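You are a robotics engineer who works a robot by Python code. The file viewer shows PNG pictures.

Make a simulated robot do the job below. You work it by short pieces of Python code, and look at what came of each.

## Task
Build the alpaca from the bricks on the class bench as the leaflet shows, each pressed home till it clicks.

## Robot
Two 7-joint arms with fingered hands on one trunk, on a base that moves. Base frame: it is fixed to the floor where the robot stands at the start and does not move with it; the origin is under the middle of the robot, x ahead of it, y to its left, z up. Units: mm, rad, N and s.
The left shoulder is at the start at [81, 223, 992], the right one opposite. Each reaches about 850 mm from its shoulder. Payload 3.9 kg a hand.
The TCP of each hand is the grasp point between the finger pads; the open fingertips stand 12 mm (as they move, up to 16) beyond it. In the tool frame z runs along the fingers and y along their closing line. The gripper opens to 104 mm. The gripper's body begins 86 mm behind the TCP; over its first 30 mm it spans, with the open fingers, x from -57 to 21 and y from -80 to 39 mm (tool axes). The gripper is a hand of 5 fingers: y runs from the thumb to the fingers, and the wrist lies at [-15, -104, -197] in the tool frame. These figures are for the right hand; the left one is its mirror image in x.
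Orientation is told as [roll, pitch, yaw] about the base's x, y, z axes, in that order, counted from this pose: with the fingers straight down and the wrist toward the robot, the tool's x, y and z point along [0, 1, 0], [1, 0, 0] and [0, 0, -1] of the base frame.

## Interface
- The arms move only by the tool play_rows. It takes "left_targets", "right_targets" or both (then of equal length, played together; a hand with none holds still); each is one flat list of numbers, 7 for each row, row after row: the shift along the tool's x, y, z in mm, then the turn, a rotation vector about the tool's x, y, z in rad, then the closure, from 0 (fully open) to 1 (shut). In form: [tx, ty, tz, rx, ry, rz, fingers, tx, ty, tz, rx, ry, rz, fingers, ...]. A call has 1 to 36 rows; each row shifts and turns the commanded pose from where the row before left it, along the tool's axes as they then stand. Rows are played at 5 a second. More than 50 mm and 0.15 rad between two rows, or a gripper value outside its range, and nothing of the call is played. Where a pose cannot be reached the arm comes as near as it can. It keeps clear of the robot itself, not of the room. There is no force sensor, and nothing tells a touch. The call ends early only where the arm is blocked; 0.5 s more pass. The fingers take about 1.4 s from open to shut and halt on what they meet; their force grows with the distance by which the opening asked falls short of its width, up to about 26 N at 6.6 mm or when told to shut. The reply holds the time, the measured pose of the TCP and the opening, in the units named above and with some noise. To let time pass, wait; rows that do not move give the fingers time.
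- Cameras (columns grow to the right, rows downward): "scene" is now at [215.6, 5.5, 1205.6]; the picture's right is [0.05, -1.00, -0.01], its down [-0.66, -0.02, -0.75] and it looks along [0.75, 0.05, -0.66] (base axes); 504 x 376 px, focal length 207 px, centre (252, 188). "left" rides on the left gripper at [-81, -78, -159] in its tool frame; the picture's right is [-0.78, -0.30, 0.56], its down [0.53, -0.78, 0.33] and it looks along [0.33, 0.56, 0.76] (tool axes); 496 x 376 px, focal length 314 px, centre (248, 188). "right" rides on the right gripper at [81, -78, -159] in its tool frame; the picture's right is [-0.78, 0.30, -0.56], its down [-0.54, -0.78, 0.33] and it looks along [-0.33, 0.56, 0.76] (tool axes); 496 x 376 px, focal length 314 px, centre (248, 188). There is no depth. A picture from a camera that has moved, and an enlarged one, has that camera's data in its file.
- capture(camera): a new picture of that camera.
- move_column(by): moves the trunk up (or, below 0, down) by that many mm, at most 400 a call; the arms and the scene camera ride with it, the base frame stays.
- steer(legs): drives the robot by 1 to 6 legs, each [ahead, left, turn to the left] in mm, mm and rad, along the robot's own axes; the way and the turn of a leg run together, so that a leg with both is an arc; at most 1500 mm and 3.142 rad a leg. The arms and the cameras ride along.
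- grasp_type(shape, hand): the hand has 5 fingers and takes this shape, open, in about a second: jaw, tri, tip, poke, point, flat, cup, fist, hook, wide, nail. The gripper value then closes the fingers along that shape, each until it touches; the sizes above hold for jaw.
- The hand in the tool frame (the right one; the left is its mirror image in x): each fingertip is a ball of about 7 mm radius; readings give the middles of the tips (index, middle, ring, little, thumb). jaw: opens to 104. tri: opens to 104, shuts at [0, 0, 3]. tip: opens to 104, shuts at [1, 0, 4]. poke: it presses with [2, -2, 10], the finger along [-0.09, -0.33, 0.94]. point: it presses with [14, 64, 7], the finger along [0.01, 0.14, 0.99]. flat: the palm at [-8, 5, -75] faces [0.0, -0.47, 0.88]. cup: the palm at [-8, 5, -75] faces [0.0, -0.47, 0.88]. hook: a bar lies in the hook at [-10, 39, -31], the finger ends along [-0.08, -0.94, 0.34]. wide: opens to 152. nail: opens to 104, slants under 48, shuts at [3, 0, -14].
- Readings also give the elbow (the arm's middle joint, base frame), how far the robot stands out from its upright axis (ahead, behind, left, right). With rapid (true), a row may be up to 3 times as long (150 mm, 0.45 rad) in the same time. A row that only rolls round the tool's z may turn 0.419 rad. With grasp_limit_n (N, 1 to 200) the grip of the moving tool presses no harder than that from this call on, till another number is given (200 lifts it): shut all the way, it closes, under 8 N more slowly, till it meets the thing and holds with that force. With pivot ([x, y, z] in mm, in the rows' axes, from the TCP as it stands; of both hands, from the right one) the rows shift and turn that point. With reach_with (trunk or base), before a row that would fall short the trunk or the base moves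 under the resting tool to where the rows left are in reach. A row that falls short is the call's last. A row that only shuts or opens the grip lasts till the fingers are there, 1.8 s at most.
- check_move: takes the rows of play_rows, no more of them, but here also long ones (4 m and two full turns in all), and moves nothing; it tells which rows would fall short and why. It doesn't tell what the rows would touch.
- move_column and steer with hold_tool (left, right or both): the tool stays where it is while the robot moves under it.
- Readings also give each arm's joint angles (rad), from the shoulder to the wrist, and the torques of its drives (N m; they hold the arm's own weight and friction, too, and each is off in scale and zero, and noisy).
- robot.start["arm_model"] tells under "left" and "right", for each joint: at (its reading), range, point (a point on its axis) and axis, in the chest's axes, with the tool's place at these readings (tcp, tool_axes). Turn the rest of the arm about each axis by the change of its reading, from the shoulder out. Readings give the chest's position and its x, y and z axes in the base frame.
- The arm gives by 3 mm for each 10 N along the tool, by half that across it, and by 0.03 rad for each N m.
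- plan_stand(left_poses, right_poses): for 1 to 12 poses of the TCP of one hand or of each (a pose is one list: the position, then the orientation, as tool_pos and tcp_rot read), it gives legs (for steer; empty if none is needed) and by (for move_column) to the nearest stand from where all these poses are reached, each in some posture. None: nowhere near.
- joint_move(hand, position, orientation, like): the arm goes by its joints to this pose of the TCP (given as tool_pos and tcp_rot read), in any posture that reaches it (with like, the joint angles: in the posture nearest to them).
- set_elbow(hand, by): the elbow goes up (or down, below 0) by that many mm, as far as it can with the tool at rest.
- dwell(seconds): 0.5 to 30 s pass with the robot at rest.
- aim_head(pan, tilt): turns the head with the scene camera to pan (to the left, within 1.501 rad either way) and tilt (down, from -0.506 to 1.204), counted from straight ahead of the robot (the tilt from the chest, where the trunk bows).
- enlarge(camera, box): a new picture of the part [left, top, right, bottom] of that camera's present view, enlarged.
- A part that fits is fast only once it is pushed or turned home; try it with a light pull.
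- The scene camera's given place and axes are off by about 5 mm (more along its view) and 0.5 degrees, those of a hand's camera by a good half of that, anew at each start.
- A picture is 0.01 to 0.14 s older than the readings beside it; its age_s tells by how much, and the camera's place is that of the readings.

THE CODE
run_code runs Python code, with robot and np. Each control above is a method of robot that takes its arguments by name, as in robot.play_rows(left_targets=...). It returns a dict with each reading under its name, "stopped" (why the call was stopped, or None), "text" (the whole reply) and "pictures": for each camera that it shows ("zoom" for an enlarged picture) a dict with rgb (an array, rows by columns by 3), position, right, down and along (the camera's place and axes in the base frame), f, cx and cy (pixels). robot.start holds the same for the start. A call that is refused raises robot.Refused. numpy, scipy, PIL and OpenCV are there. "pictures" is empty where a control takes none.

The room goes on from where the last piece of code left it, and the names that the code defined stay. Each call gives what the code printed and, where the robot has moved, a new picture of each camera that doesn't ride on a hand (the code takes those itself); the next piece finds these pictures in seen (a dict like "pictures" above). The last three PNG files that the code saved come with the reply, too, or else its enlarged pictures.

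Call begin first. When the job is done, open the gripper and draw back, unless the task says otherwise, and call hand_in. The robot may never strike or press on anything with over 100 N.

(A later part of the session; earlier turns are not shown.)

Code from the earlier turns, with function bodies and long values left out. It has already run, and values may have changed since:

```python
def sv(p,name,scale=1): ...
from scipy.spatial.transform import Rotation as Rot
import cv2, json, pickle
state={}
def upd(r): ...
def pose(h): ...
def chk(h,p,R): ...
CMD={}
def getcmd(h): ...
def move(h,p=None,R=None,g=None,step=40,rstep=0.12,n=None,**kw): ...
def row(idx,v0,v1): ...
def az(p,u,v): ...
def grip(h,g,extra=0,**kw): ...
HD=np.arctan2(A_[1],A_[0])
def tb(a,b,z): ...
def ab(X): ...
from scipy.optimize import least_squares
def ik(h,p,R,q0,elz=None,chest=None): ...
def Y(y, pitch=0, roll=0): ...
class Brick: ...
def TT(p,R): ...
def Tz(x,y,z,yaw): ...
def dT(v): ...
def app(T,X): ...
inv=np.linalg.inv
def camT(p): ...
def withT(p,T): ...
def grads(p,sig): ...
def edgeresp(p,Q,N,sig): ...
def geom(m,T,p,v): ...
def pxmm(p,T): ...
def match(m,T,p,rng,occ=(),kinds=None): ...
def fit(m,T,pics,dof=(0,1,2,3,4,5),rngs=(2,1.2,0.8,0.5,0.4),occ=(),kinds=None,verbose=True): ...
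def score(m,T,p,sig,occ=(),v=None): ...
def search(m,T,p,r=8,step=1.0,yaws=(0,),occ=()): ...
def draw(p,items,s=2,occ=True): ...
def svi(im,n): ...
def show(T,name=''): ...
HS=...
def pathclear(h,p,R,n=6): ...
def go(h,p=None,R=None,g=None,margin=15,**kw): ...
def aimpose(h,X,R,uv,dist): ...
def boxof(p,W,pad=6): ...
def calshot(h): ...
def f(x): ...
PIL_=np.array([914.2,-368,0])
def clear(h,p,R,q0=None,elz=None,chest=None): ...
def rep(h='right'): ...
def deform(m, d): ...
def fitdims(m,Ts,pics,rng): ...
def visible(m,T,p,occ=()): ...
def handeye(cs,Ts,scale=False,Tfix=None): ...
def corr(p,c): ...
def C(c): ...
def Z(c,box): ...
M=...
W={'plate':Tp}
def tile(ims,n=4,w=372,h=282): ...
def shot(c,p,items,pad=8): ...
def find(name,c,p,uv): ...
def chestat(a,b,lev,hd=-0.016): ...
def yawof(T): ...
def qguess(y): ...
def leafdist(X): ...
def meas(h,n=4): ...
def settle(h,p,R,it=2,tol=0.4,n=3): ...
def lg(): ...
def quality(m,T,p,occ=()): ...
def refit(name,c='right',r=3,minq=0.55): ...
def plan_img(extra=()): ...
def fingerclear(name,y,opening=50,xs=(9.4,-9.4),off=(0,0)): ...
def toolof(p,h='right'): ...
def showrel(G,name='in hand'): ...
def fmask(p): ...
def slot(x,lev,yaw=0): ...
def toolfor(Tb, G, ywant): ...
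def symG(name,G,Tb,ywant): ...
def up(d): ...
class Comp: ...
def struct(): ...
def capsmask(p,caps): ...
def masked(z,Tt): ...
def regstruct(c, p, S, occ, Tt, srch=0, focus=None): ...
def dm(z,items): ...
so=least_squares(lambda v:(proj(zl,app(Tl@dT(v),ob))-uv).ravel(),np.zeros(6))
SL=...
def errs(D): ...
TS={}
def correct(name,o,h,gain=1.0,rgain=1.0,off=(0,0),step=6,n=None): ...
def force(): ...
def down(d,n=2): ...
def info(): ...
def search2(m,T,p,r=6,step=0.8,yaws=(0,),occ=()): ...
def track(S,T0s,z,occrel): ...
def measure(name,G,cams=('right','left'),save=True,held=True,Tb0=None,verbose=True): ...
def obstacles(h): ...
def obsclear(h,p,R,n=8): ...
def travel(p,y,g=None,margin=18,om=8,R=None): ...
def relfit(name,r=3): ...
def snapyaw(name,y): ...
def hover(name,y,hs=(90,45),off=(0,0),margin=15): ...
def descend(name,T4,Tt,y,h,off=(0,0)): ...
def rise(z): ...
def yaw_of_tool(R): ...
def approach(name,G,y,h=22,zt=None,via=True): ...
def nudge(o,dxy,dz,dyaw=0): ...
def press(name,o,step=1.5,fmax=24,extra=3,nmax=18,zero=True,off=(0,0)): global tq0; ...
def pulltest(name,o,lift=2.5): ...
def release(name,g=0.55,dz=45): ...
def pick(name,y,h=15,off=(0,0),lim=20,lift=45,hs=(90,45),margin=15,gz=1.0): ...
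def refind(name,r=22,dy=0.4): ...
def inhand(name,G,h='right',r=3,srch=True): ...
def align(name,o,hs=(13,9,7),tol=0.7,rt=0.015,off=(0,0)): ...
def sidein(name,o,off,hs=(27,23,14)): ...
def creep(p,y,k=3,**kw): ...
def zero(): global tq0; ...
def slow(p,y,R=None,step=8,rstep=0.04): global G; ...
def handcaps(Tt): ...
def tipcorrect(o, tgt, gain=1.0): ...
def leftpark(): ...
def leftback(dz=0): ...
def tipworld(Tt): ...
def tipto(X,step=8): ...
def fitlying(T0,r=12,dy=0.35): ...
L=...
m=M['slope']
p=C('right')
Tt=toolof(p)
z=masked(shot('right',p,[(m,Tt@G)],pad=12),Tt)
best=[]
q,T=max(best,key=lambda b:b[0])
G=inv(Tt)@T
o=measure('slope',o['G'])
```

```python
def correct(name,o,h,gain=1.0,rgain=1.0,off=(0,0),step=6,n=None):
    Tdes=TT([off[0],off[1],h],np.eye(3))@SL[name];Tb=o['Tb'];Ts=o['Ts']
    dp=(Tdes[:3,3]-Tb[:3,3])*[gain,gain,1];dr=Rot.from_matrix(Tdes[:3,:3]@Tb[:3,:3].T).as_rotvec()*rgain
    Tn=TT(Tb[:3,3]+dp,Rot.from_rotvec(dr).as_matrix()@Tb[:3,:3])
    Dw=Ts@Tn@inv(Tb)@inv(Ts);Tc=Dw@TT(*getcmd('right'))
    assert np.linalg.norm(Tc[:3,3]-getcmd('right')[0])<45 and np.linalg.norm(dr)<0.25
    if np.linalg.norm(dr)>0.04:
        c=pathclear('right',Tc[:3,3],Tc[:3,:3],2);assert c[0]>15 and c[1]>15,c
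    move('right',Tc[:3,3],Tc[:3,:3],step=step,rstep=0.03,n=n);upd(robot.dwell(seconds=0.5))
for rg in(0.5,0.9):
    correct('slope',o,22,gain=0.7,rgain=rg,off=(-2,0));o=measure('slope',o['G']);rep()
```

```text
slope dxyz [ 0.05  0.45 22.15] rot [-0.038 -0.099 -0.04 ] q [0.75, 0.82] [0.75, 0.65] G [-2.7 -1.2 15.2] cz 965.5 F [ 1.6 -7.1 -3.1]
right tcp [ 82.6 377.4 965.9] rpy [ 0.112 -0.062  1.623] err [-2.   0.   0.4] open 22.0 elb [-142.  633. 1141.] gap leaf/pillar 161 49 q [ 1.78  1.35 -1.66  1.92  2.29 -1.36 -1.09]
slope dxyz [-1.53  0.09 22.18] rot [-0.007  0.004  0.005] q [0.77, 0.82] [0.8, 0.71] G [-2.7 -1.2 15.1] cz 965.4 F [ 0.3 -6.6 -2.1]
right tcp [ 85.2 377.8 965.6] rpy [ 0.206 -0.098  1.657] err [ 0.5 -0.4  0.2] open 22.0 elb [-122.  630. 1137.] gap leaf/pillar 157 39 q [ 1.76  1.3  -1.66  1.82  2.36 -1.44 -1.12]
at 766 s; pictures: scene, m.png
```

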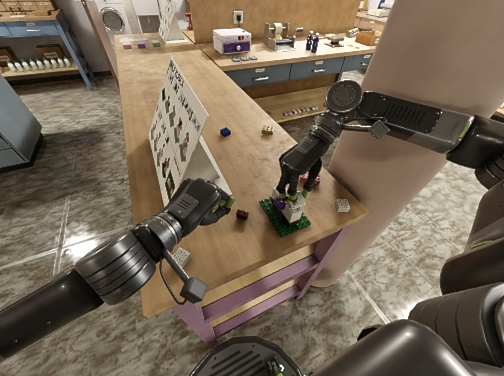

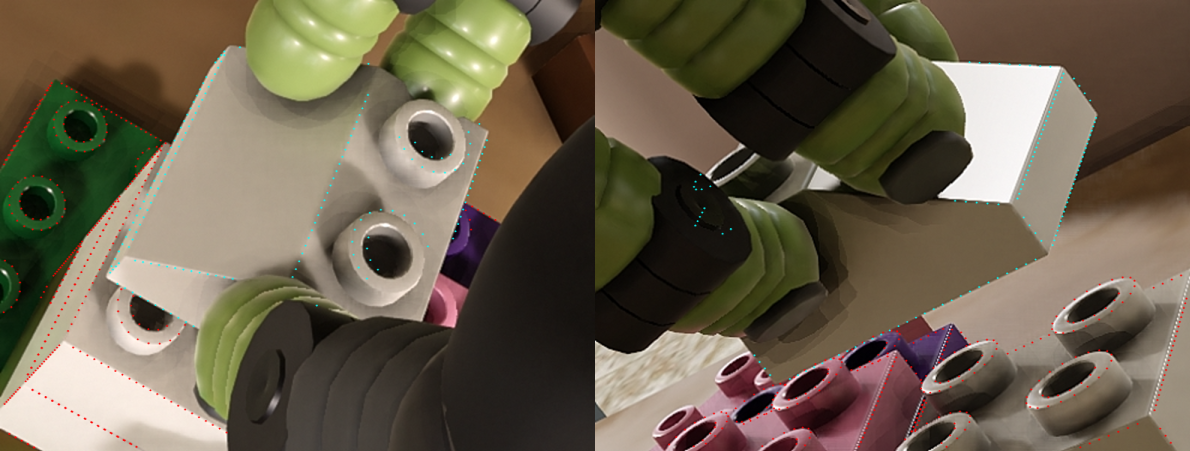

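```python
for h in(14,9,7):
    correct('slope',o,h,gain=0.65,rgain=0.5,off=(-1.1,0));o=measure('slope',o['G'])
zero()
for i in range(9):
    D=o['D'];rv=Rot.from_matrix(D[:3,:3]).as_rotvec();F=force()
    if D[2,3]<3.9 or F[2]<-3: break
    nudge(o,-0.55*(D[:2,3]-[-0.5 if D[2,3]>6.5 else -0.1,0]),-1.0,-0.4*rv[2]);o=measure('slope',o['G'])
```

```text
slope dxyz [-1.19  0.49 13.14] rot [ 0.005 -0.006 -0.004] q [0.78, 0.8] [0.81, 0.75] G [-2.8 -1.1 15.3] cz 957.2 F [ 0.7 -6.4 -2.4]
slope dxyz [-1.38 -0.32  8.54] rot [-0.006 -0.003  0.003] q [0.78, 0.81] [0.72, 0.69] G [-2.8 -1.2 15.3] cz 953.1 F [ 1.  -6.6 -2.4]
slope dxyz [-1.06  0.1   7.34] rot [-0.004 -0.003  0.004] q [0.77, 0.82] [0.72, 0.74] G [-2.8 -1.2 15.3] cz 951.5 F [ 0.8 -6.  -2.3]
slope dxyz [-1.24 -0.34  7.23] rot [-0.004 -0.002 -0.005] q [0.77, 0.82] [0.69, 0.72] G [-2.8 -1.1 15.3] cz 950.5 F [-0.1  0.8 -0.2]
slope dxyz [-0.45 -0.05  5.77] rot [-0.015 -0.029 -0.024] q [0.78, 0.81] [0.73, 0.75] G [-3.4 -1.2 15.4] cz 949.5 F [-0.3 -0.3  0.8]
slope dxyz [-0.25 -0.13  4.45] rot [-0.005 -0.019 -0.025] q [0.79, 0.81] [0.85, 0.63] G [-3.1 -1.2 15.5] cz 948.5 F [-0.2 -0.3  0. ]
slope dxyz [-0.24 -0.06  3.9 ] rot [-0.003 -0.012 -0.009] q [0.8, 0.82] [0.88, 0.76] G [-3.  -1.1 15.6] cz 947.5 F [-0.1 -0.9 -0.6]
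slope dxyz [-0.25 -0.03  3.54] rot [-0.007  0.001 -0.013] q [0.81, 0.81] [0.83, 0.67] G [-2.8 -1.1 15.3] cz 946.5 F [ 0.2 -1.  -4.1]
at 777 s; pictures: scene, m.png
```

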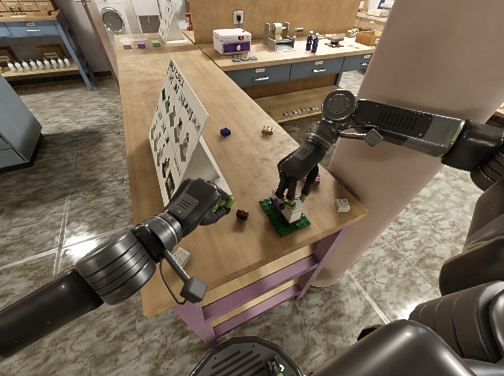

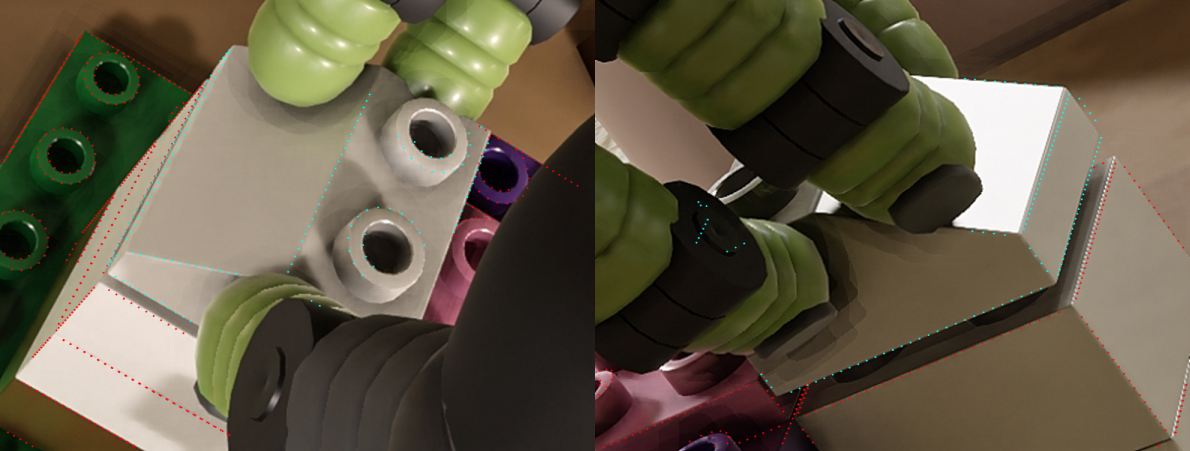

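```python
o=press('slope',o,zero=False,fmax=18)
```

```text
slope dxyz [-0.22 -0.02  3.46] rot [-0.003 -0.001 -0.012] q [0.8, 0.82] [0.83, 0.62] G [-2.9 -1.  15.3] cz 945.0 F [-1.3  1.5 -3.6]
slope dxyz [-0.2  -0.1   3.26] rot [-0.013  0.001 -0.01 ] q [0.79, 0.82] [0.78, 0.69] G [-2.8 -1.2 15. ] cz 943.5 F [ 0.3 -1.  -6.1]
slope dxyz [-0.1  -0.14  2.65] rot [-0.012  0.013 -0.016] q [0.8, 0.81] [0.84, 0.61] G [-2.6 -1.1 15.1] cz 942.0 F [ 1.9 -0.4 -7.6]
slope dxyz [ 0.15 -0.1   1.9 ] rot [-0.013 -0.006 -0.001] q [0.8, 0.81] [0.83, 0.79] G [-3.  -1.1 14.9] cz 940.5 F [ 0.8 -1.4 -7.1]
slope dxyz [ 0.18 -0.44  0.21] rot [-0.021  0.002 -0.004] q [0.8, 0.82] [0.72, 0.67] G [-2.9 -1.2 15.1] cz 939.0 F [ 1.5  1.1 -7.1]
slope dxyz [ 0.14 -0.25  0.41] rot [-0.004  0.    -0.002] q [0.8, 0.83] [0.73, 0.7] G [-2.8 -1.3 14.4] cz 936.0 F [  0.5  -1.8 -13.6]
at 784 s; pictures: scene, m.png
```

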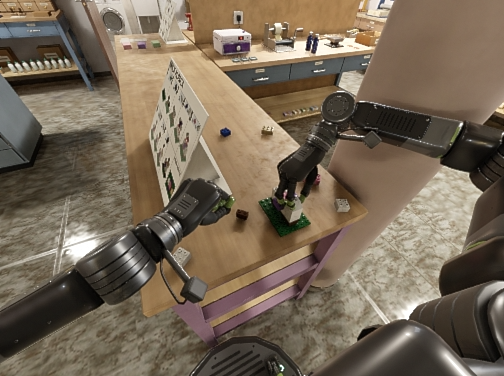

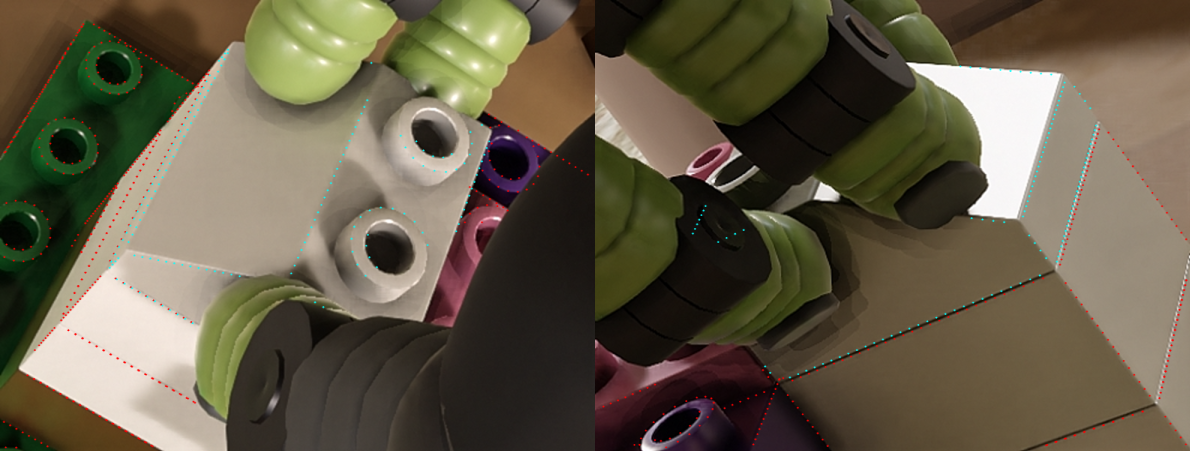

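```python
o=pulltest('slope',o,lift=3)
assert o['D'][2,3]<0.6
o=release('slope',g=0.55)
SL.update(w4=slot(32,3),w1=slot(32,4))
rise(1020);travel(tb(100,400,1020),0.8);rep();travel(tb(90,450,1020),-0.2);rep()
for y in(-0.445,-2.0):
  for hh in(15,50,100): 
    l,pi,e,q=clear('right',W['w4'][:3,3]+[0,0,hh],Y(y));print(y,hh,round(pi),round(e),np.round(q,2))
p=C('right');sv(p,'a.png',2)
```

```text
slope dxyz [ 0.09 -0.27  0.43] rot [-0.023  0.001 -0.001] q [0.78, 0.8] [0.65, 0.69] G [-3.9 -1.2 15.1] cz 944.5 F [ 0.2 -0.2  1. ]
slope dxyz [0.1  0.18 0.05] rot [0.008 0.    0.001] q [0.78, 0.78] [0.73, 0.56] G [-3.9 -0.9 15.4] cz 947.5 F [ 0.4 -1.2  0.3]
   plate rose 3.1 gap 0.05
slope dxyz [0.14 0.26 0.05] rot [ 0.014 -0.003  0.01 ] q [0.75, 0.82] [0.62, 0.72] G [-11.6  -5.5  58.2] cz 988.5 F [ 1.2 -1.4 -0.3]
plate abz [119.1 376.6 863.4] roll,pitch [ 0.    -0.006] yaw 0.007
right tcp [  99.   398.  1018.8] rpy [0.002 0.001 0.793] err [-1.  -2.  -1.2] open 47.5 elb [-209.  645. 1138.] gap leaf/pillar 153 92 q [ 1.91  1.56 -1.52  2.19  1.85 -1.19 -0.14]
right tcp [  88.5  448.8 1018.6] rpy [ 0.002 -0.002 -0.205] err [-1.5 -1.2 -1.4] open 47.5 elb [-223.  646. 1132.] gap leaf/pillar 217 103 q [ 1.87  1.61 -1.42  2.42  1.3  -1.48  1.  ]
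-0.445 15 16 0 [ 1.66  1.86 -1.81  2.37  0.81 -1.1   1.16]
-0.445 50 16 0 [ 1.71  1.87 -1.71  2.38  0.94 -1.19  1.08]
-0.445 100 16 0 [ 1.78  1.87 -1.56  2.38  1.11 -1.33  1.  ]
-2.0 15 33 0 [ 1.65  1.32 -1.77  2.09  1.24 -2.01  2.74]
-2.0 50 33 0 [ 2.03  1.31 -2.08  2.11  1.34 -2.01  2.74]
-2.0 100 33 0 [ 2.45  1.25 -2.4   2.1   1.49 -2.01  2.71]
at 800 s; pictures: scene, m.png, a.png
```

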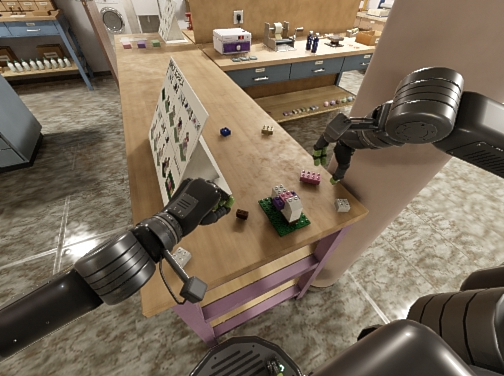

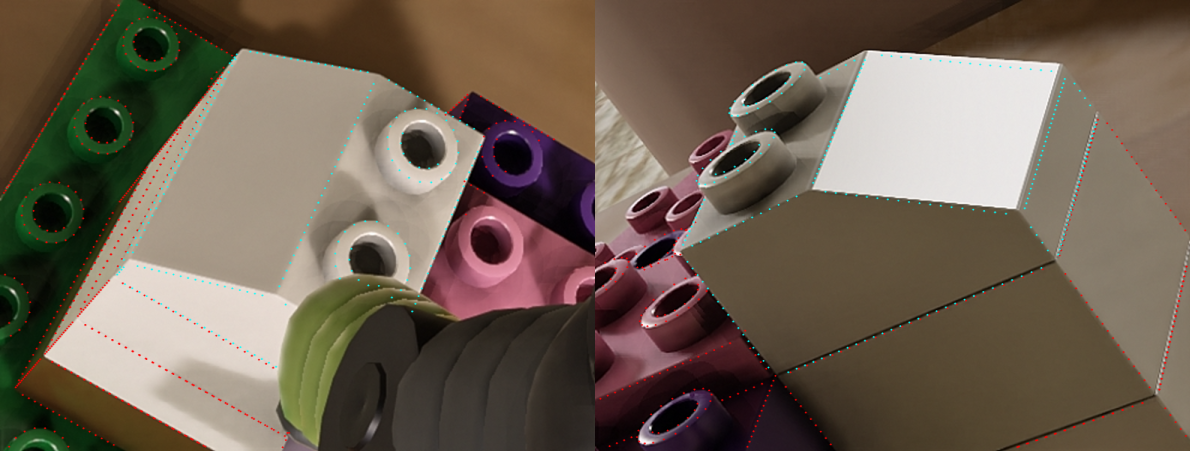

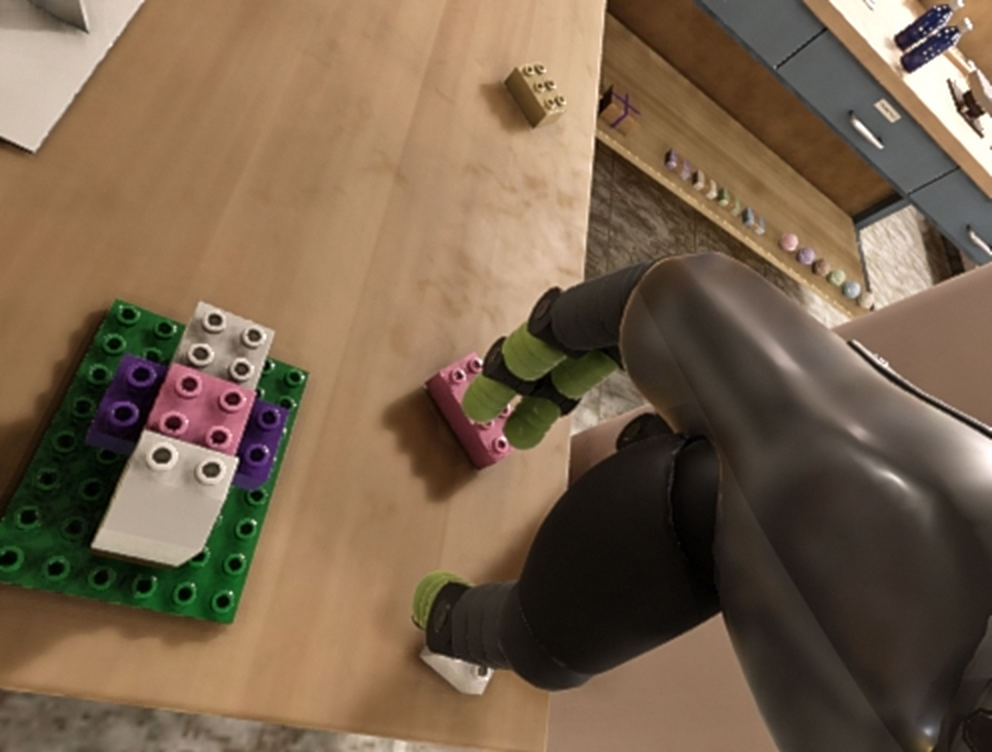

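```python
L2=[(az(p,416,164),1),(az(p,495,131),1),(az(p,287,216),1)]
for (o_,a_),s in L2: print(ab([*o_,0]),round(a_-HD,3),round((np.array([np.sin(a_),-np.cos(a_)])@(PIL_[:2]-o_))-143.4,1))
travel(tb(60,500,985),-0.445,margin=14);rep()
refind('w4',r=6,dy=0.15)
ps=C('scene');zs=Z('scene',[290,130,400,230]);sv(zs,'a.png')
```

```text
[ 30.6 355.6   0. ] -0.947 7.7
[ 30.6 355.6   0. ] -0.944 8.6
[ 30.6 355.6   0. ] -0.946 8.0
right tcp [ 59.2 498.9 985.2] rpy [-0.001 -0.003 -0.444] err [-0.8 -1.1  0.2] open 47.5 elb [-278.  642. 1123.] gap leaf/pillar 233 57 q [ 1.81  1.78 -1.45  2.48  1.18 -1.49  1.12]
w4 q0.96 abz [ 64.5 543.  862.9] roll,pitch [0. 0.] yaw -0.438
at 801 s; pictures: scene, f.png, a.png
```

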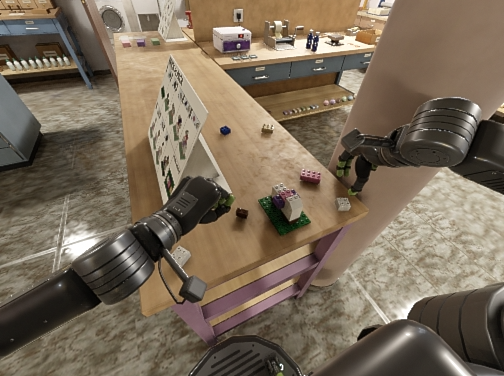

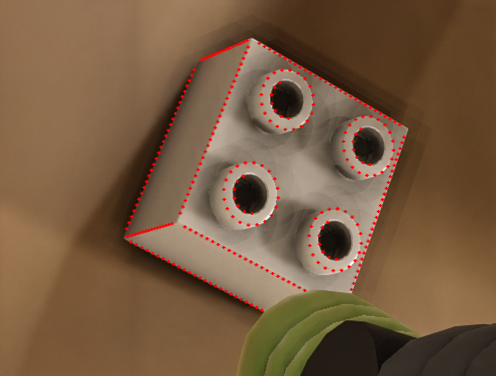

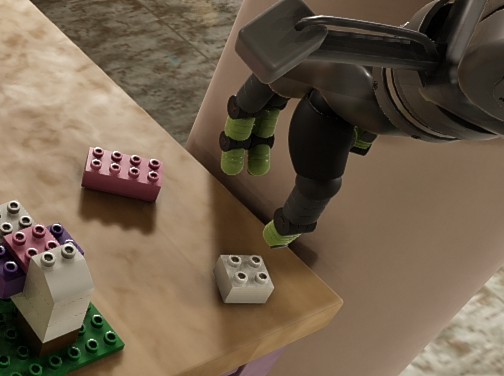

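```python
LL=L+L2*2
def f(x): return [ (np.array([np.sin(a),-np.cos(a)])@(x[:2]-o_))*s-x[2] for (o_,a),s in LL]
so=least_squares(f,[914,-368,145],loss='soft_l1',f_scale=4);print(ab([*so.x[:2],0]),so.x[2],np.round(so.fun))
PIL_=np.array([*so.x[:2],0]);PR=so.x[2]+2
HS[4]=[-22,32,-60,20];HS[6]=[-42,22,-55,18]
print([round(clear('right',W['w4'][:3,3]+[0,0,hh],Y(-0.438))[1]) for hh in(15,60)])
G=pick('w4',-0.438,h=15,hs=(70,42),margin=6,lift=45);rep()
```

```text
Traceback (most recent call last):
  File "code117", line 2, in <module>
    LL=L+L2*2
       ~^~~~~
TypeError: unsupported operand type(s) for +: 'float' and 'list'
at 801 s; pictures: none, as the robot has not moved
```

```python
PR=152
HS[4]=[-22,32,-60,20];HS[6]=[-42,22,-55,18]
print([round(clear('right',W['w4'][:3,3]+[0,0,hh],Y(-0.438))[1]) for hh in(15,60)])
G=pick('w4',-0.438,h=15,hs=(70,42),margin=6,lift=45);rep()
```

```text
[17, 17]
w4 q0.95 abz [ 64.3 540.4 863.7] roll,pitch [0. 0.] yaw -0.441
w4 q0.90 abz [ 64.2 540.7 863.7] roll,pitch [0. 0.] yaw -0.441
w4 q0.90 abz [ 65.5 541.2 863.7] roll,pitch [0. 0.] yaw -0.441
before grip xyz(tool) [-0.11 -0.23 15.98] tilt [ 0.002 -0.   ] yaw -1.57
w4 q0.94 abz [ 64.8 541.1 862.5] roll,pitch [0. 0.] yaw -0.442
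before grip xyz(tool) [-0.3  -0.42 14.86] tilt [0.002 0.   ] yaw -1.569
opening 25.3
q0.91 xyz(tool) [-0.45 -1.07 15.48] tilt [-0.004  0.006] yaw -1.6
q0.96 xyz(tool) [-0.68 -0.83 16.15] tilt [-0.001  0.009] yaw -1.599
opening 25.2
right tcp [ 64.3 539.  923.8] rpy [-0.001 -0.003 -0.443] err [-1.6 -1.  -0.5] open 25.2 elb [-310.  637. 1120.] gap leaf/pillar 255 21 q [ 1.78  1.88 -1.72  2.39  0.98 -1.23  1.05]
at 814 s; pictures: scene, h.png
```

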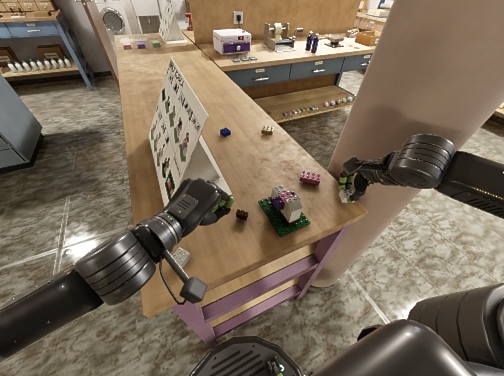

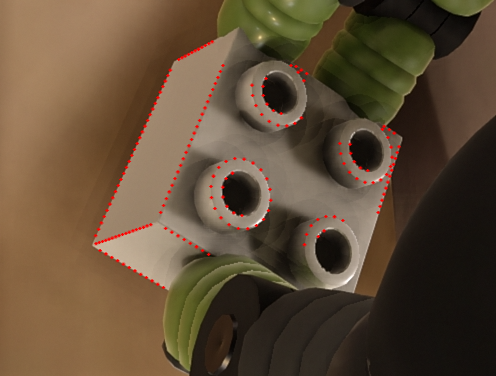

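```python
go('right',tb(65,495,960),step=12,margin=12);rise(1020);travel(tb(95,440,1020),-0.1);travel(tb(120,385,1020),0.8);rep()
o=approach('w4',G,1.57,h=24,zt=1020,via=False)
for h in(15,10,7.5):
    correct('w4',o,h,gain=0.65,rgain=0.6,off=(1.2,0));o=measure('w4',o['G'])
def engage(name,o,sgn=0):
    zero()
    for i in range(10):
        D=o['D'];rv=Rot.from_matrix(D[:3,:3]).as_rotvec();F=force()
        if D[2,3]<3.95 or F[2]<-4: break
        nudge(o,-0.55*(D[:2,3]-[sgn*(0.6 if D[2,3]>6.5 else 0.1),0]),-1.0,-0.4*rv[2]);o=measure(name,o['G'])
    return o
o=engage('w4',o,1)
if o['D'][2,3]<3.95: o=press('w4',o,zero=False)
```

```text
right tcp [ 118.4  383.7 1020.5] rpy [ 0.    -0.001  0.793] err [-1.6 -1.3  0.5] open 24.0 elb [-178.  642. 1143.] gap leaf/pillar 130 83 q [ 1.78  1.47 -1.4   2.15  1.81 -1.17 -0.09]
right tcp [150.4 375.4 967.8] rpy [ 0.004 -0.009  1.602] err [-0.1 -0.4  0.7] open 24.0 elb [ -97.  621. 1122.] gap leaf/pillar 125 34 q [ 1.58  1.22 -1.36  1.77  2.14 -1.39 -1.06]
w4 dxyz [ 2.23 -1.3  24.42] rot [0.002 0.    0.003] q [0.67, 0.79] [0.86, 0.76] G [-1.3 -1.4 15.1] cz 967.1 F [0.1 1.1 1.8]
w4 dxyz [ 1.49  0.08 14.63] rot [ 0.001 -0.001  0.006] q [0.68, 0.79] [0.86, 0.82] G [-1.4 -1.3 15.3] cz 957.6 F [-0.3  1.8  1.4]
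w4 dxyz [0.55 0.15 9.9 ] rot [0.002 0.004 0.037] q [0.68, 0.79] [0.9, 0.8] G [-0.8 -1.4 15.3] cz 953.0 F [-1.6  3.2  2.3]
w4 dxyz [ 1.39 -0.13  7.31] rot [-0.008 -0.01   0.002] q [0.7, 0.8] [0.91, 0.41] G [-0.9 -1.6 15.5] cz 950.6 F [-1.1  3.   3. ]
Traceback (most recent call last):
  File "code119", line 5, in <module>
    correct('w4',o,h,gain=0.65,rgain=0.6,off=(1.2,0));o=measure('w4',o['G'])
                                                        ~~~~~~~^^^^^^^^^^^^^
  File "code55", line 48, in measure
    if min(qb)<0.5: raise Exception('poor brick fit')
                    ^^^^^^^^^^^^^^^^^^^^^^^^^^^^^^^^^
Exception: poor brick fit
at 829 s; pictures: scene, m.png
```

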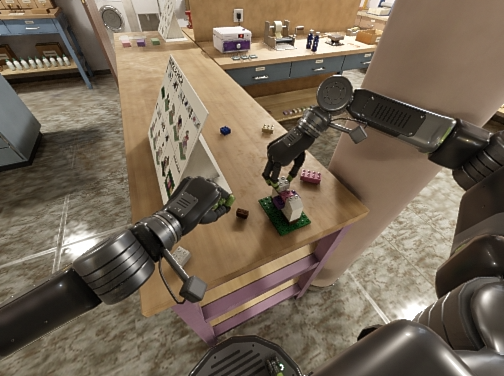

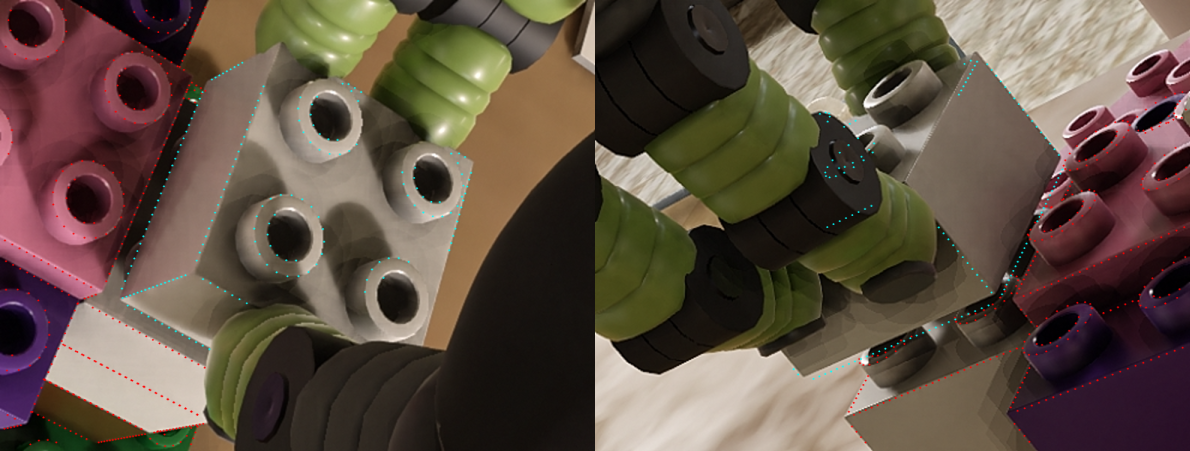

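```python
def measure(name,G,cams=('right','left'),save=True,held=True,Tb0=None,verbose=True):
    m=M[name];S=struct();P={c:C(c) for c in cams};Tt=toolof(P['right']) if 'right' in P else TT(*pose('right'))
    Zs={};Zb={};Tsee={};qs={};Tb=None;Trel=None
    for c in cams:
        T0=TS.get(c,W['plate'])
        if Tb is None: Tb=inv(T0)@Tt@G if held else Tb0;Trel=inv(T0)@Tt
        z=masked(shot(c,P[c],[(S,T0)],pad=4),T0@Trel)
        qs[c],T=track(S,[T0,T0,W['plate']],z,[(m,Tb)]);Zs[c]=z
        if c=='right':
            Trel=inv(T)@Tt
            if held: Tb=Trel@G
        zb=masked(shot(c,P[c],[(m,T@Tb)],pad=11),T@Trel)
        T=fit(S,T,[z,zb],rngs=(0.6,0.45,0.35),occ=[(m,T@Tb)],verbose=False);Tsee[c]=T
        if qs[c]<0.5: print('   lost structure in',c,round(qs[c],2));continue
        TS[c]=T;Zb[c]=withT(zb,inv(T)@camT(zb))
        if c=='right':
            if held: Tb=inv(T)@Tt@G
            Tb=fit(m,Tb,[Zb[c]],rngs=(1.5,1,0.7,0.5,0.35),occ=[(S,np.eye(4))],verbose=False)
    if cams[0] not in Zb: svi(dm(Zs[cams[0]],[(S,Tsee[cams[0]])]),'m.png');raise Exception('lost')
    occ=[(S,np.eye(4))]
    if len(Zb)>1:
        d=Tb[:3,3]+[0,0,12]-Zb['right']['position'];d/=np.linalg.norm(d);zl=Zb[cams[1]];v=visible(m,Tb,zl,occ)
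        ss=np.arange(-3,2.01,0.2);k=np.argmax([score(m,TT(d*s,np.eye(3))@Tb,zl,1.5,v=v) for s in ss]);Tb=TT(d*ss[k],np.eye(3))@Tb
    Tb=fit(m,Tb,list(Zb.values()),rngs=(0.7,0.5,0.35,0.3),occ=occ,verbose=False)
    qb=[round(quality(m,Tb,z,occ),2) for z in Zb.values()]
    D=inv(TT(SL[name][:3,3],np.eye(3)))@Tb@TT([0,0,0],SL[name][:3,:3].T)
    out=dict(Tb=Tb,D=D,Ts=Tsee[cams[0]],Tt=Tt,G=inv(Tt)@Tsee[cams[0]]@Tb,qs=qs,qb=qb,Zb=Zb,Zs=Zs);globals()['ML']=out
    if verbose: print(name,errs(D),'q',[round(q,2) for q in qs.values()],qb,'G',np.round(out['G'][:3,3],1),'cz',round(getcmd('right')[0][2],1),'F',force())
    if save: svi(np.hstack([cv2.resize(draw(z,[(S,np.eye(4)),(m,Tb)]),None,fx=0.6,fy=0.6,interpolation=cv2.INTER_AREA)[:451] for z in Zb.values()]),'m.png')
    if qb[0]<0.5 or min(qb)<0.35: raise Exception('poor brick fit')
    return out
def engage(name,o,sgn=0):
    zero()
    for i in range(10):
        D=o['D'];rv=Rot.from_matrix(D[:3,:3]).as_rotvec();F=force()
        if D[2,3]<3.95 or F[2]<-4: break
        nudge(o,-0.55*(D[:2,3]-[sgn*(0.6 if D[2,3]>6.5 else 0.1),0]),-1.0,-0.4*rv[2]);o=measure(name,o['G'])
    return o
o=measure('w4',ML['G']);o=engage('w4',o,1)
if o['D'][2,3]<3.95: o=press('w4',o,zero=False)
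```

```text
w4 dxyz [ 1.12 -0.25  8.2 ] rot [-0.007 -0.004  0.006] q [0.7, 0.79] [0.77, 0.73] G [-0.6 -1.7 14.7] cz 950.6 F [-1.1  3.   3. ]
w4 dxyz [1.31 0.24 6.7 ] rot [ 0.007 -0.009 -0.011] q [0.7, 0.79] [0.9, 0.72] G [-0.3 -1.6 14.9] cz 949.6 F [-0.4  0.3  0.3]
w4 dxyz [ 0.39 -0.76  5.92] rot [ 0.006 -0.007 -0.01 ] q [0.71, 0.79] [0.88, 0.76] G [-0.3 -1.6 14.9] cz 948.6 F [-0.6  1.  -0.3]
w4 dxyz [0.43 0.03 4.85] rot [ 0.02   0.005 -0.043] q [0.71, 0.78] [0.88, 0.72] G [-0.  -1.6 14.8] cz 947.6 F [-0.5 -0.3 -0.6]
w4 dxyz [0.13 0.2  4.09] rot [ 0.014  0.008 -0.007] q [0.67, 0.78] [0.89, 0.75] G [-0.1 -1.5 15.4] cz 946.6 F [ 0.2 -0.4 -0.6]
w4 dxyz [0.12 0.1  3.55] rot [0.011 0.009 0.001] q [0.68, 0.8] [0.86, 0.76] G [-0.2 -1.5 15.2] cz 945.6 F [-0.2  0.  -2.1]
w4 dxyz [0.09 0.06 3.39] rot [0.015 0.006 0.001] q [0.71, 0.78] [0.88, 0.74] G [-0.4 -1.5 15. ] cz 944.1 F [-1.   1.2 -3.2]
w4 dxyz [0.12 0.09 3.21] rot [0.013 0.009 0.002] q [0.71, 0.79] [0.9, 0.77] G [-0.3 -1.6 14.8] cz 942.6 F [-0.2 -0.4 -5.3]
w4 dxyz [0.15 0.15 3.06] rot [0.018 0.004 0.006] q [0.72, 0.8] [0.83, 0.73] G [-0.3 -1.7 14.4] cz 941.1 F [-0.1 -0.7 -7.5]
w4 dxyz [0.11 0.09 2.85] rot [ 0.021 -0.008  0.003] q [0.72, 0.8] [0.87, 0.7] G [-0.4 -1.7 14.1] cz 939.6 F [-1.4  1.3 -8.2]
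w4 dxyz [ 0.07 -0.18  1.26] rot [ 0.011 -0.02   0.   ] q [0.71, 0.79] [0.84, 0.6] G [-0.5 -2.  14. ] cz 938.1 F [-1.3  1.4 -7.8]
w4 dxyz [ 0.14  0.22 -0.04] rot [ 0.011 -0.003  0.006] q [0.71, 0.8] [0.88, 0.74] G [-0.4 -1.8 14.2] cz 936.6 F [-0.  -0.2 -9. ]
w4 dxyz [ 0.11  0.04 -0.09] rot [ 0.007 -0.002  0.002] q [0.72, 0.79] [0.87, 0.76] G [-0.3 -2.1 13.8] cz 933.6 F [ -0.6  -0.8 -13.1]
at 844 s; pictures: scene, m.png
```

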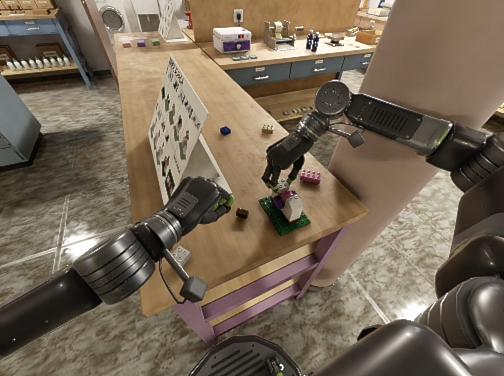

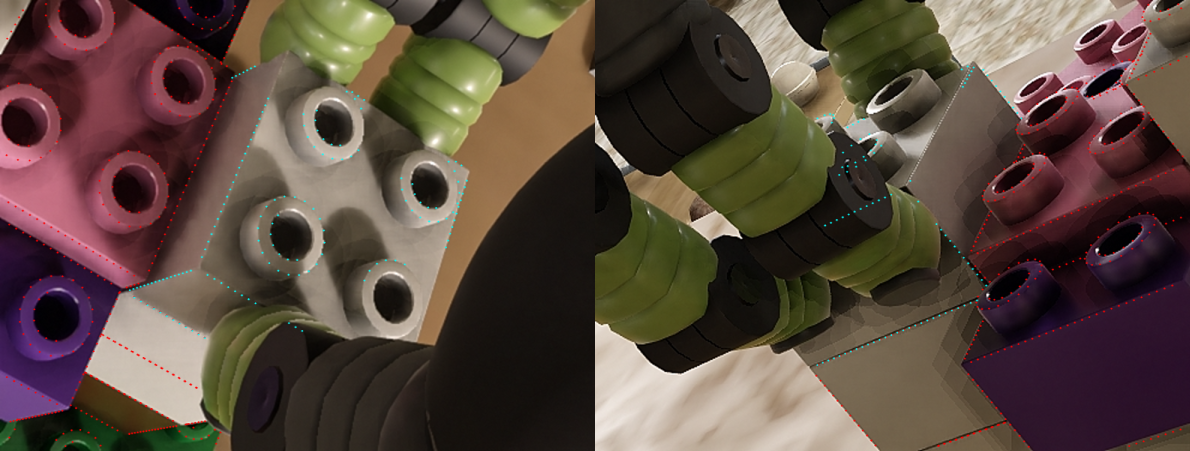

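```python
o=pulltest('w4',o,lift=3)
assert o['D'][2,3]<0.6
o=release('w4',g=0.55)
leftpark()
rise(1020);travel(tb(100,290,1020),1.0);travel(tb(100,160,1000),0.62);rep();travel(W['w1'][:3,3]+[0,0,100],0.618);rep()
G=pick('w1',0.618,h=15,hs=(70,42));rep()
```

```text
w4 dxyz [ 0.14  0.01 -0.  ] rot [ 0.005 -0.003  0.001] q [0.7, 0.77] [0.86, 0.75] G [-0.6 -1.8 15.2] cz 941.9 F [-0.7  0.7 -0.6]
w4 dxyz [ 0.12  0.04 -0.  ] rot [ 0.005 -0.003  0.002] q [0.68, 0.75] [0.82, 0.75] G [-1.  -1.7 15.5] cz 944.9 F [-0.5  0.   1.1]
   plate rose 1.5 gap -0.0
w4 dxyz [ 0.07  0.01 -0.06] rot [ 0.007 -0.     0.002] q [0.68, 0.78] [0.73, 0.92] G [-1.9 -3.6 58.6] cz 985.9 F [ 0.9 -0.2 -0.5]
plate abz [118.6 376.8 863.8] roll,pitch [-0.001 -0.004] yaw -0.001
left tcp [  91.2 -131.7 1060. ] rpy [ 0.1   -0.717 -1.053] err [ 1.2 -1.7 -0. ] open 0.2 elb [-286. -453. 1143.] gap leaf/pillar 288 707 q [ 1.44  1.8  -1.35  2.34  2.75 -0.47 -1.25]
right tcp [ 99.2 157.7 999.1] rpy [-0.002  0.003  0.621] err [-0.8 -2.3 -0.9] open 46.5 elb [  13.  533. 1176.] gap leaf/pillar 77 49 q [ 1.87  0.78 -1.48  2.36  1.29 -1.28  1.05]
right tcp [ 98.4  86.7 962.9] rpy [-0.004  0.002  0.612] err [-1.2  0.  -0. ] open 46.6 elb [  65.  458. 1164.] gap leaf/pillar 91 100 q [ 1.79  0.5  -1.55  2.28  1.11 -1.33  1.25]
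w1 q0.98 abz [100.5  87.2 864.6] roll,pitch [0. 0.] yaw 0.625
w1 q0.96 abz [100.6  86.1 863.7] roll,pitch [0. 0.] yaw 0.626
w1 q0.96 abz [ 99.6  86.9 864.2] roll,pitch [0. 0.] yaw 0.627
before grip xyz(tool) [ 0.22 -1.35 16.08] tilt [ 0.005 -0.005] yaw -1.566
w1 q0.95 abz [ 99.3  87.5 863. ] roll,pitch [0. 0.] yaw 0.627
before grip xyz(tool) [-0.34  0.3  15.43] tilt [ 0.004 -0.005] yaw -1.566
opening 23.8
q0.92 xyz(tool) [-1.31 -1.47 16.39] tilt [-0.014 -0.004] yaw -1.574
q0.94 xyz(tool) [-1.58 -1.39 16.56] tilt [-0.014 -0.002] yaw -1.564
opening 23.7
right tcp [ 98.   86.1 924.7] rpy [-0.003  0.004  0.622] err [-1.8 -0.   0.3] open 23.7 elb [  69.  460. 1140.] gap leaf/pillar 83 100 q [ 1.72  0.5  -1.63  2.29  0.98 -1.29  1.27]
at 878 s; pictures: scene, m.png, h.png
```

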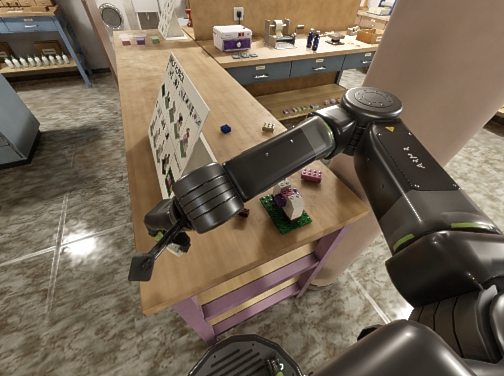

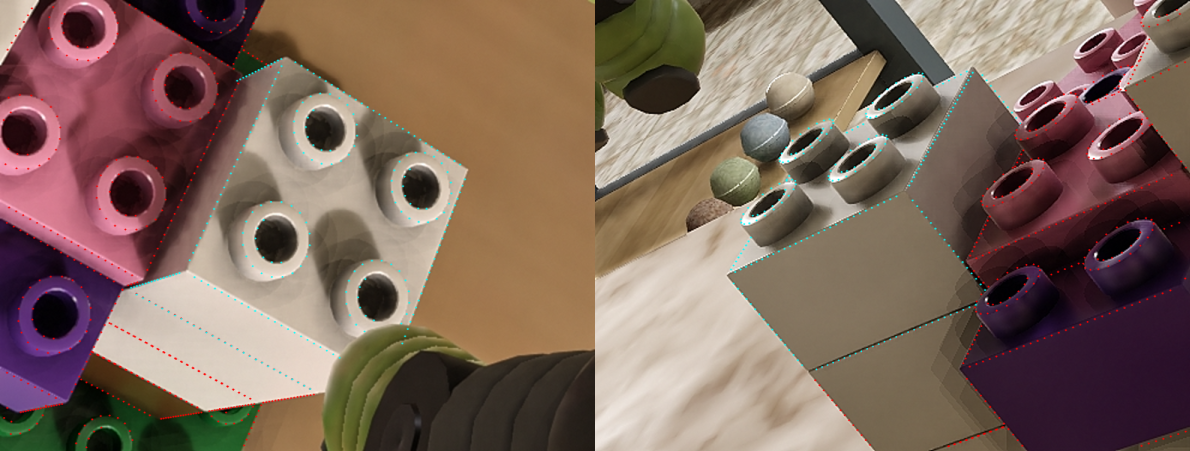

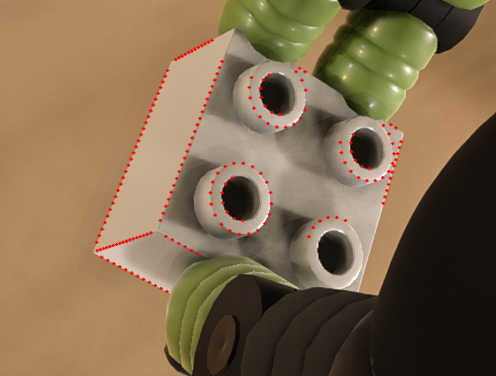

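```python
rise(1000);travel(tb(100,180,1030),0.7);travel(tb(105,300,1030),1.1);travel(tb(140,374,1030),1.5);rep()
leftback(35)
o=approach('w1',G,1.57,h=22,zt=1030,via=False);o=align('w1',o);o=engage('w1',o)
if o['D'][2,3]<3.95: o=press('w1',o,zero=False)
```

```text
right tcp [ 138.3  373.1 1030.8] rpy [-0.003 -0.001  1.501] err [-1.7 -0.9  0.8] open 23.7 elb [-105.  622. 1137.] gap leaf/pillar 117 41 q [ 1.67  1.24 -1.28  1.81  2.15 -1.46 -0.87]
left tcp [ 126.4  208.9 1001.9] rpy [ 0.099 -0.714 -1.055] err [ 0.5  0.7 -0. ] open 0.2 elb [  29. -258.  975.] gap leaf/pillar 73 365 q [ 1.1   0.46 -1.21  2.29  0.31 -0.91  0.79]
right tcp [149.1 376.9 985.8] rpy [0.012 0.003 1.559] err [-0.1  1.5  1.1] open 22.2 elb [ -99.  618. 1122.] gap leaf/pillar 120 35 q [ 1.57  1.22 -1.3   1.78  2.13 -1.42 -0.98]
w1 dxyz [ 0.2  -1.55 22.6 ] rot [-0.001  0.006  0.022] q [0.68, 0.81] [0.79, 0.74] G [-1.1 -2.2 15.2] cz 984.7 F [0.3 0.3 0.1]
w1 dxyz [-1.31 -0.85 14.05] rot [ 0.004  0.006 -0.001] q [0.67, 0.8] [0.83, 0.74] G [-0.8 -2.2 15.3] cz 975.1 F [ 0.9 -0.  -0.2]
w1 dxyz [-0.78  0.16  8.86] rot [-0.003  0.    -0.011] q [0.64, 0.81] [0.86, 0.78] G [-0.9 -2.2 15.6] cz 970.0 F [-0.   0.7 -0.1]
w1 dxyz [-0.3   0.5   6.49] rot [-0.003  0.001 -0.004] q [0.67, 0.8] [0.84, 0.76] G [-0.8 -2.3 15.4] cz 968.2 F [0.  0.  0.2]
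w1 dxyz [0.1  0.43 4.86] rot [-0.     0.    -0.012] q [0.69, 0.8] [0.81, 0.77] G [-0.6 -2.2 15.4] cz 967.2 F [-0.2 -0.4  0.5]
w1 dxyz [ 0.39 -0.11  4.56] rot [ 0.001 -0.002 -0.021] q [0.68, 0.8] [0.78, 0.81] G [-0.9 -2.2 15.2] cz 966.2 F [-0.3 -0.8  0.3]
w1 dxyz [0.04 0.02 3.92] rot [ 0.002 -0.001  0.002] q [0.65, 0.79] [0.87, 0.81] G [-1.1 -2.1 15.6] cz 965.2 F [-0.5 -0.4 -1. ]
w1 dxyz [ 0.06 -0.01  3.7 ] rot [ 0.002 -0.004  0.004] q [0.67, 0.81] [0.87, 0.79] G [-1.  -2.  15.5] cz 964.0 F [-1.2  1.  -2. ]
w1 dxyz [0.08 0.03 3.51] rot [-0.    -0.001  0.005] q [0.67, 0.81] [0.83, 0.81] G [-0.8 -2.2 15. ] cz 962.5 F [-0.4 -0.3 -4.1]
w1 dxyz [0.01 0.05 3.36] rot [-0.003 -0.008  0.005] q [0.67, 0.8] [0.79, 0.78] G [-0.9 -2.5 14.6] cz 961.0 F [-1.4 -1.2 -5.4]
w1 dxyz [-0.01 -0.06  3.25] rot [-0.009 -0.018  0.004] q [0.68, 0.8] [0.75, 0.77] G [-1.1 -2.5 14.4] cz 959.5 F [-2.5  0.2 -7.2]
w1 dxyz [ 0.01 -0.08  2.95] rot [ 0.001 -0.018  0.005] q [0.68, 0.81] [0.77, 0.77] G [-0.9 -2.4 14.1] cz 958.0 F [-2.   1.  -8.4]
w1 dxyz [0.22 0.05 0.33] rot [-0.002 -0.008  0.005] q [0.68, 0.81] [0.92, 0.66] G [-1.  -2.3 15.2] cz 956.5 F [-1.1  1.  -8.9]
w1 dxyz [0.17 0.03 0.04] rot [ 0.005 -0.003  0.012] q [0.68, 0.79] [0.82, 0.79] G [-1.  -2.4 14.3] cz 953.5 F [ -3.1   0.3 -10.8]
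at 910 s; pictures: scene, m.png
```

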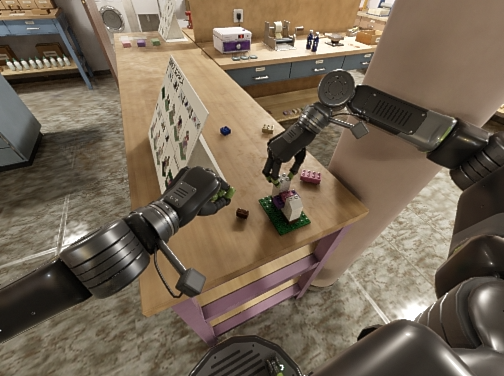

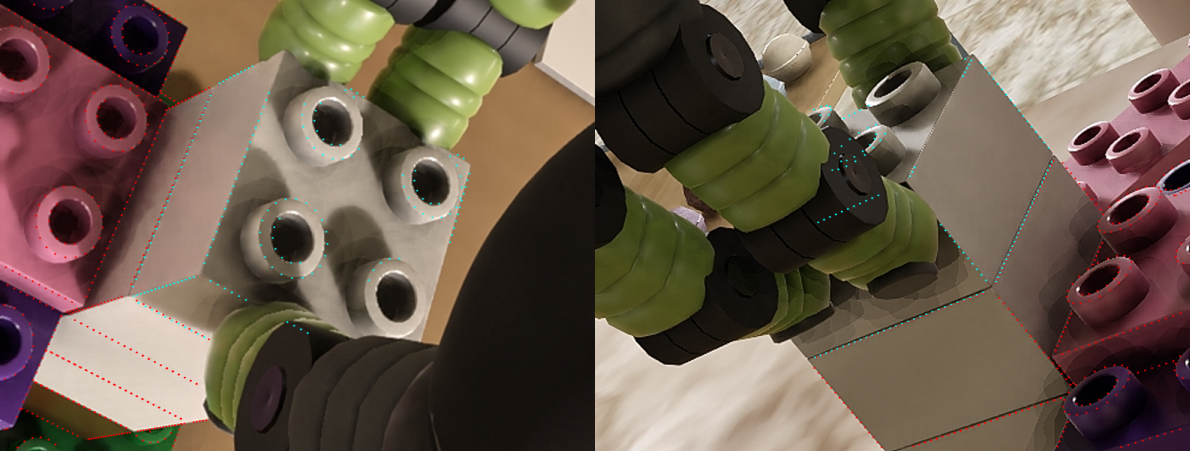

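```python
o=pulltest('w1',o,lift=3)
assert o['D'][2,3]<0.6
o=release('w1',g=0.55)
rise(1045);travel(tb(200,375,1045),1.1);travel(tb(300,410,1030),0.2);rep();travel(tb(440,490,985),-0.69);rep()
r=upd(robot.steer(legs=[[0,0,0.25]],hold_tool='both'));print(r['stopped'],state['robot x, y, heading'][2]-HD);CMD.clear();rep();rep('left')
for hh in(15,60): print(np.round(clear('right',W['tan'][:3,3]+[0,0,hh],Y(-0.69))[:3]),chk('right',W['tan'][:3,3]+[0,0,hh],Y(-0.69)).split('\n')[0])
refind('tan',r=6,dy=0.15)
```

```text
w1 dxyz [ 0.19 -0.03  0.11] rot [ 0.003 -0.001  0.012] q [0.65, 0.8] [0.85, 0.81] G [-0.8 -2.3 15.6] cz 961.4 F [ 1.4 -1.9 -1.2]
w1 dxyz [ 0.18 -0.04  0.12] rot [ 0.002 -0.003  0.013] q [0.64, 0.78] [0.81, 0.79] G [-1.  -2.2 15.7] cz 964.4 F [-0.6 -0.4  1.4]
   plate rose 2.6 gap 0.12
w1 dxyz [0.14 0.08 0.07] rot [ 0.01  -0.003  0.012] q [0.65, 0.8] [0.77, 0.93] G [-1.3 -2.3 59.2] cz 1005.4 F [ 2.8 -1.8 -2. ]
plate abz [118.6 375.6 863.9] roll,pitch [-0.003 -0.005] yaw -0.006
right tcp [ 297.1  409.5 1029.5] rpy [0.004 0.004 0.193] err [-2.9 -0.5 -0.5] open 46.1 elb [ -54.  596. 1153.] gap leaf/pillar 102 40 q [ 1.82  1.06 -1.47  1.65  1.42 -1.22  0.43]
right tcp [438.1 491.5 987.8] rpy [-0.005  0.002 -0.691] err [-1.9  1.5  2.8] open 46.1 elb [  51.  486. 1150.] gap leaf/pillar 107 75 q [ 1.75  0.6  -1.56  0.84  1.06 -1.3   0.98]
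None 0.25243320635861144
right tcp [439.8 489.4 986.3] rpy [-0.003 -0.002 -0.695] err [0. 0. 0.] open 46.1 elb [  62.  528. 1150.] gap leaf/pillar 104 32 q [ 1.75  1.07 -1.54  1.2   1.   -1.4   1.1 ]
left tcp [ 127.1  206.9 1002.2] rpy [ 0.099 -0.713 -1.05 ] err [0. 0. 0.] open 0.2 elb [ -20. -260.  985.] gap leaf/pillar 73 367 q [ 1.17  0.24 -1.3   2.12  0.44 -0.77  0.68]
[162.  83.   0.] every row is in reach
[149.  79.   0.] every row is in reach
tan q0.99 abz [504.6 533.7 862.9] roll,pitch [0. 0.] yaw 0.878
at 930 s; pictures: scene, m.png, f.png
```

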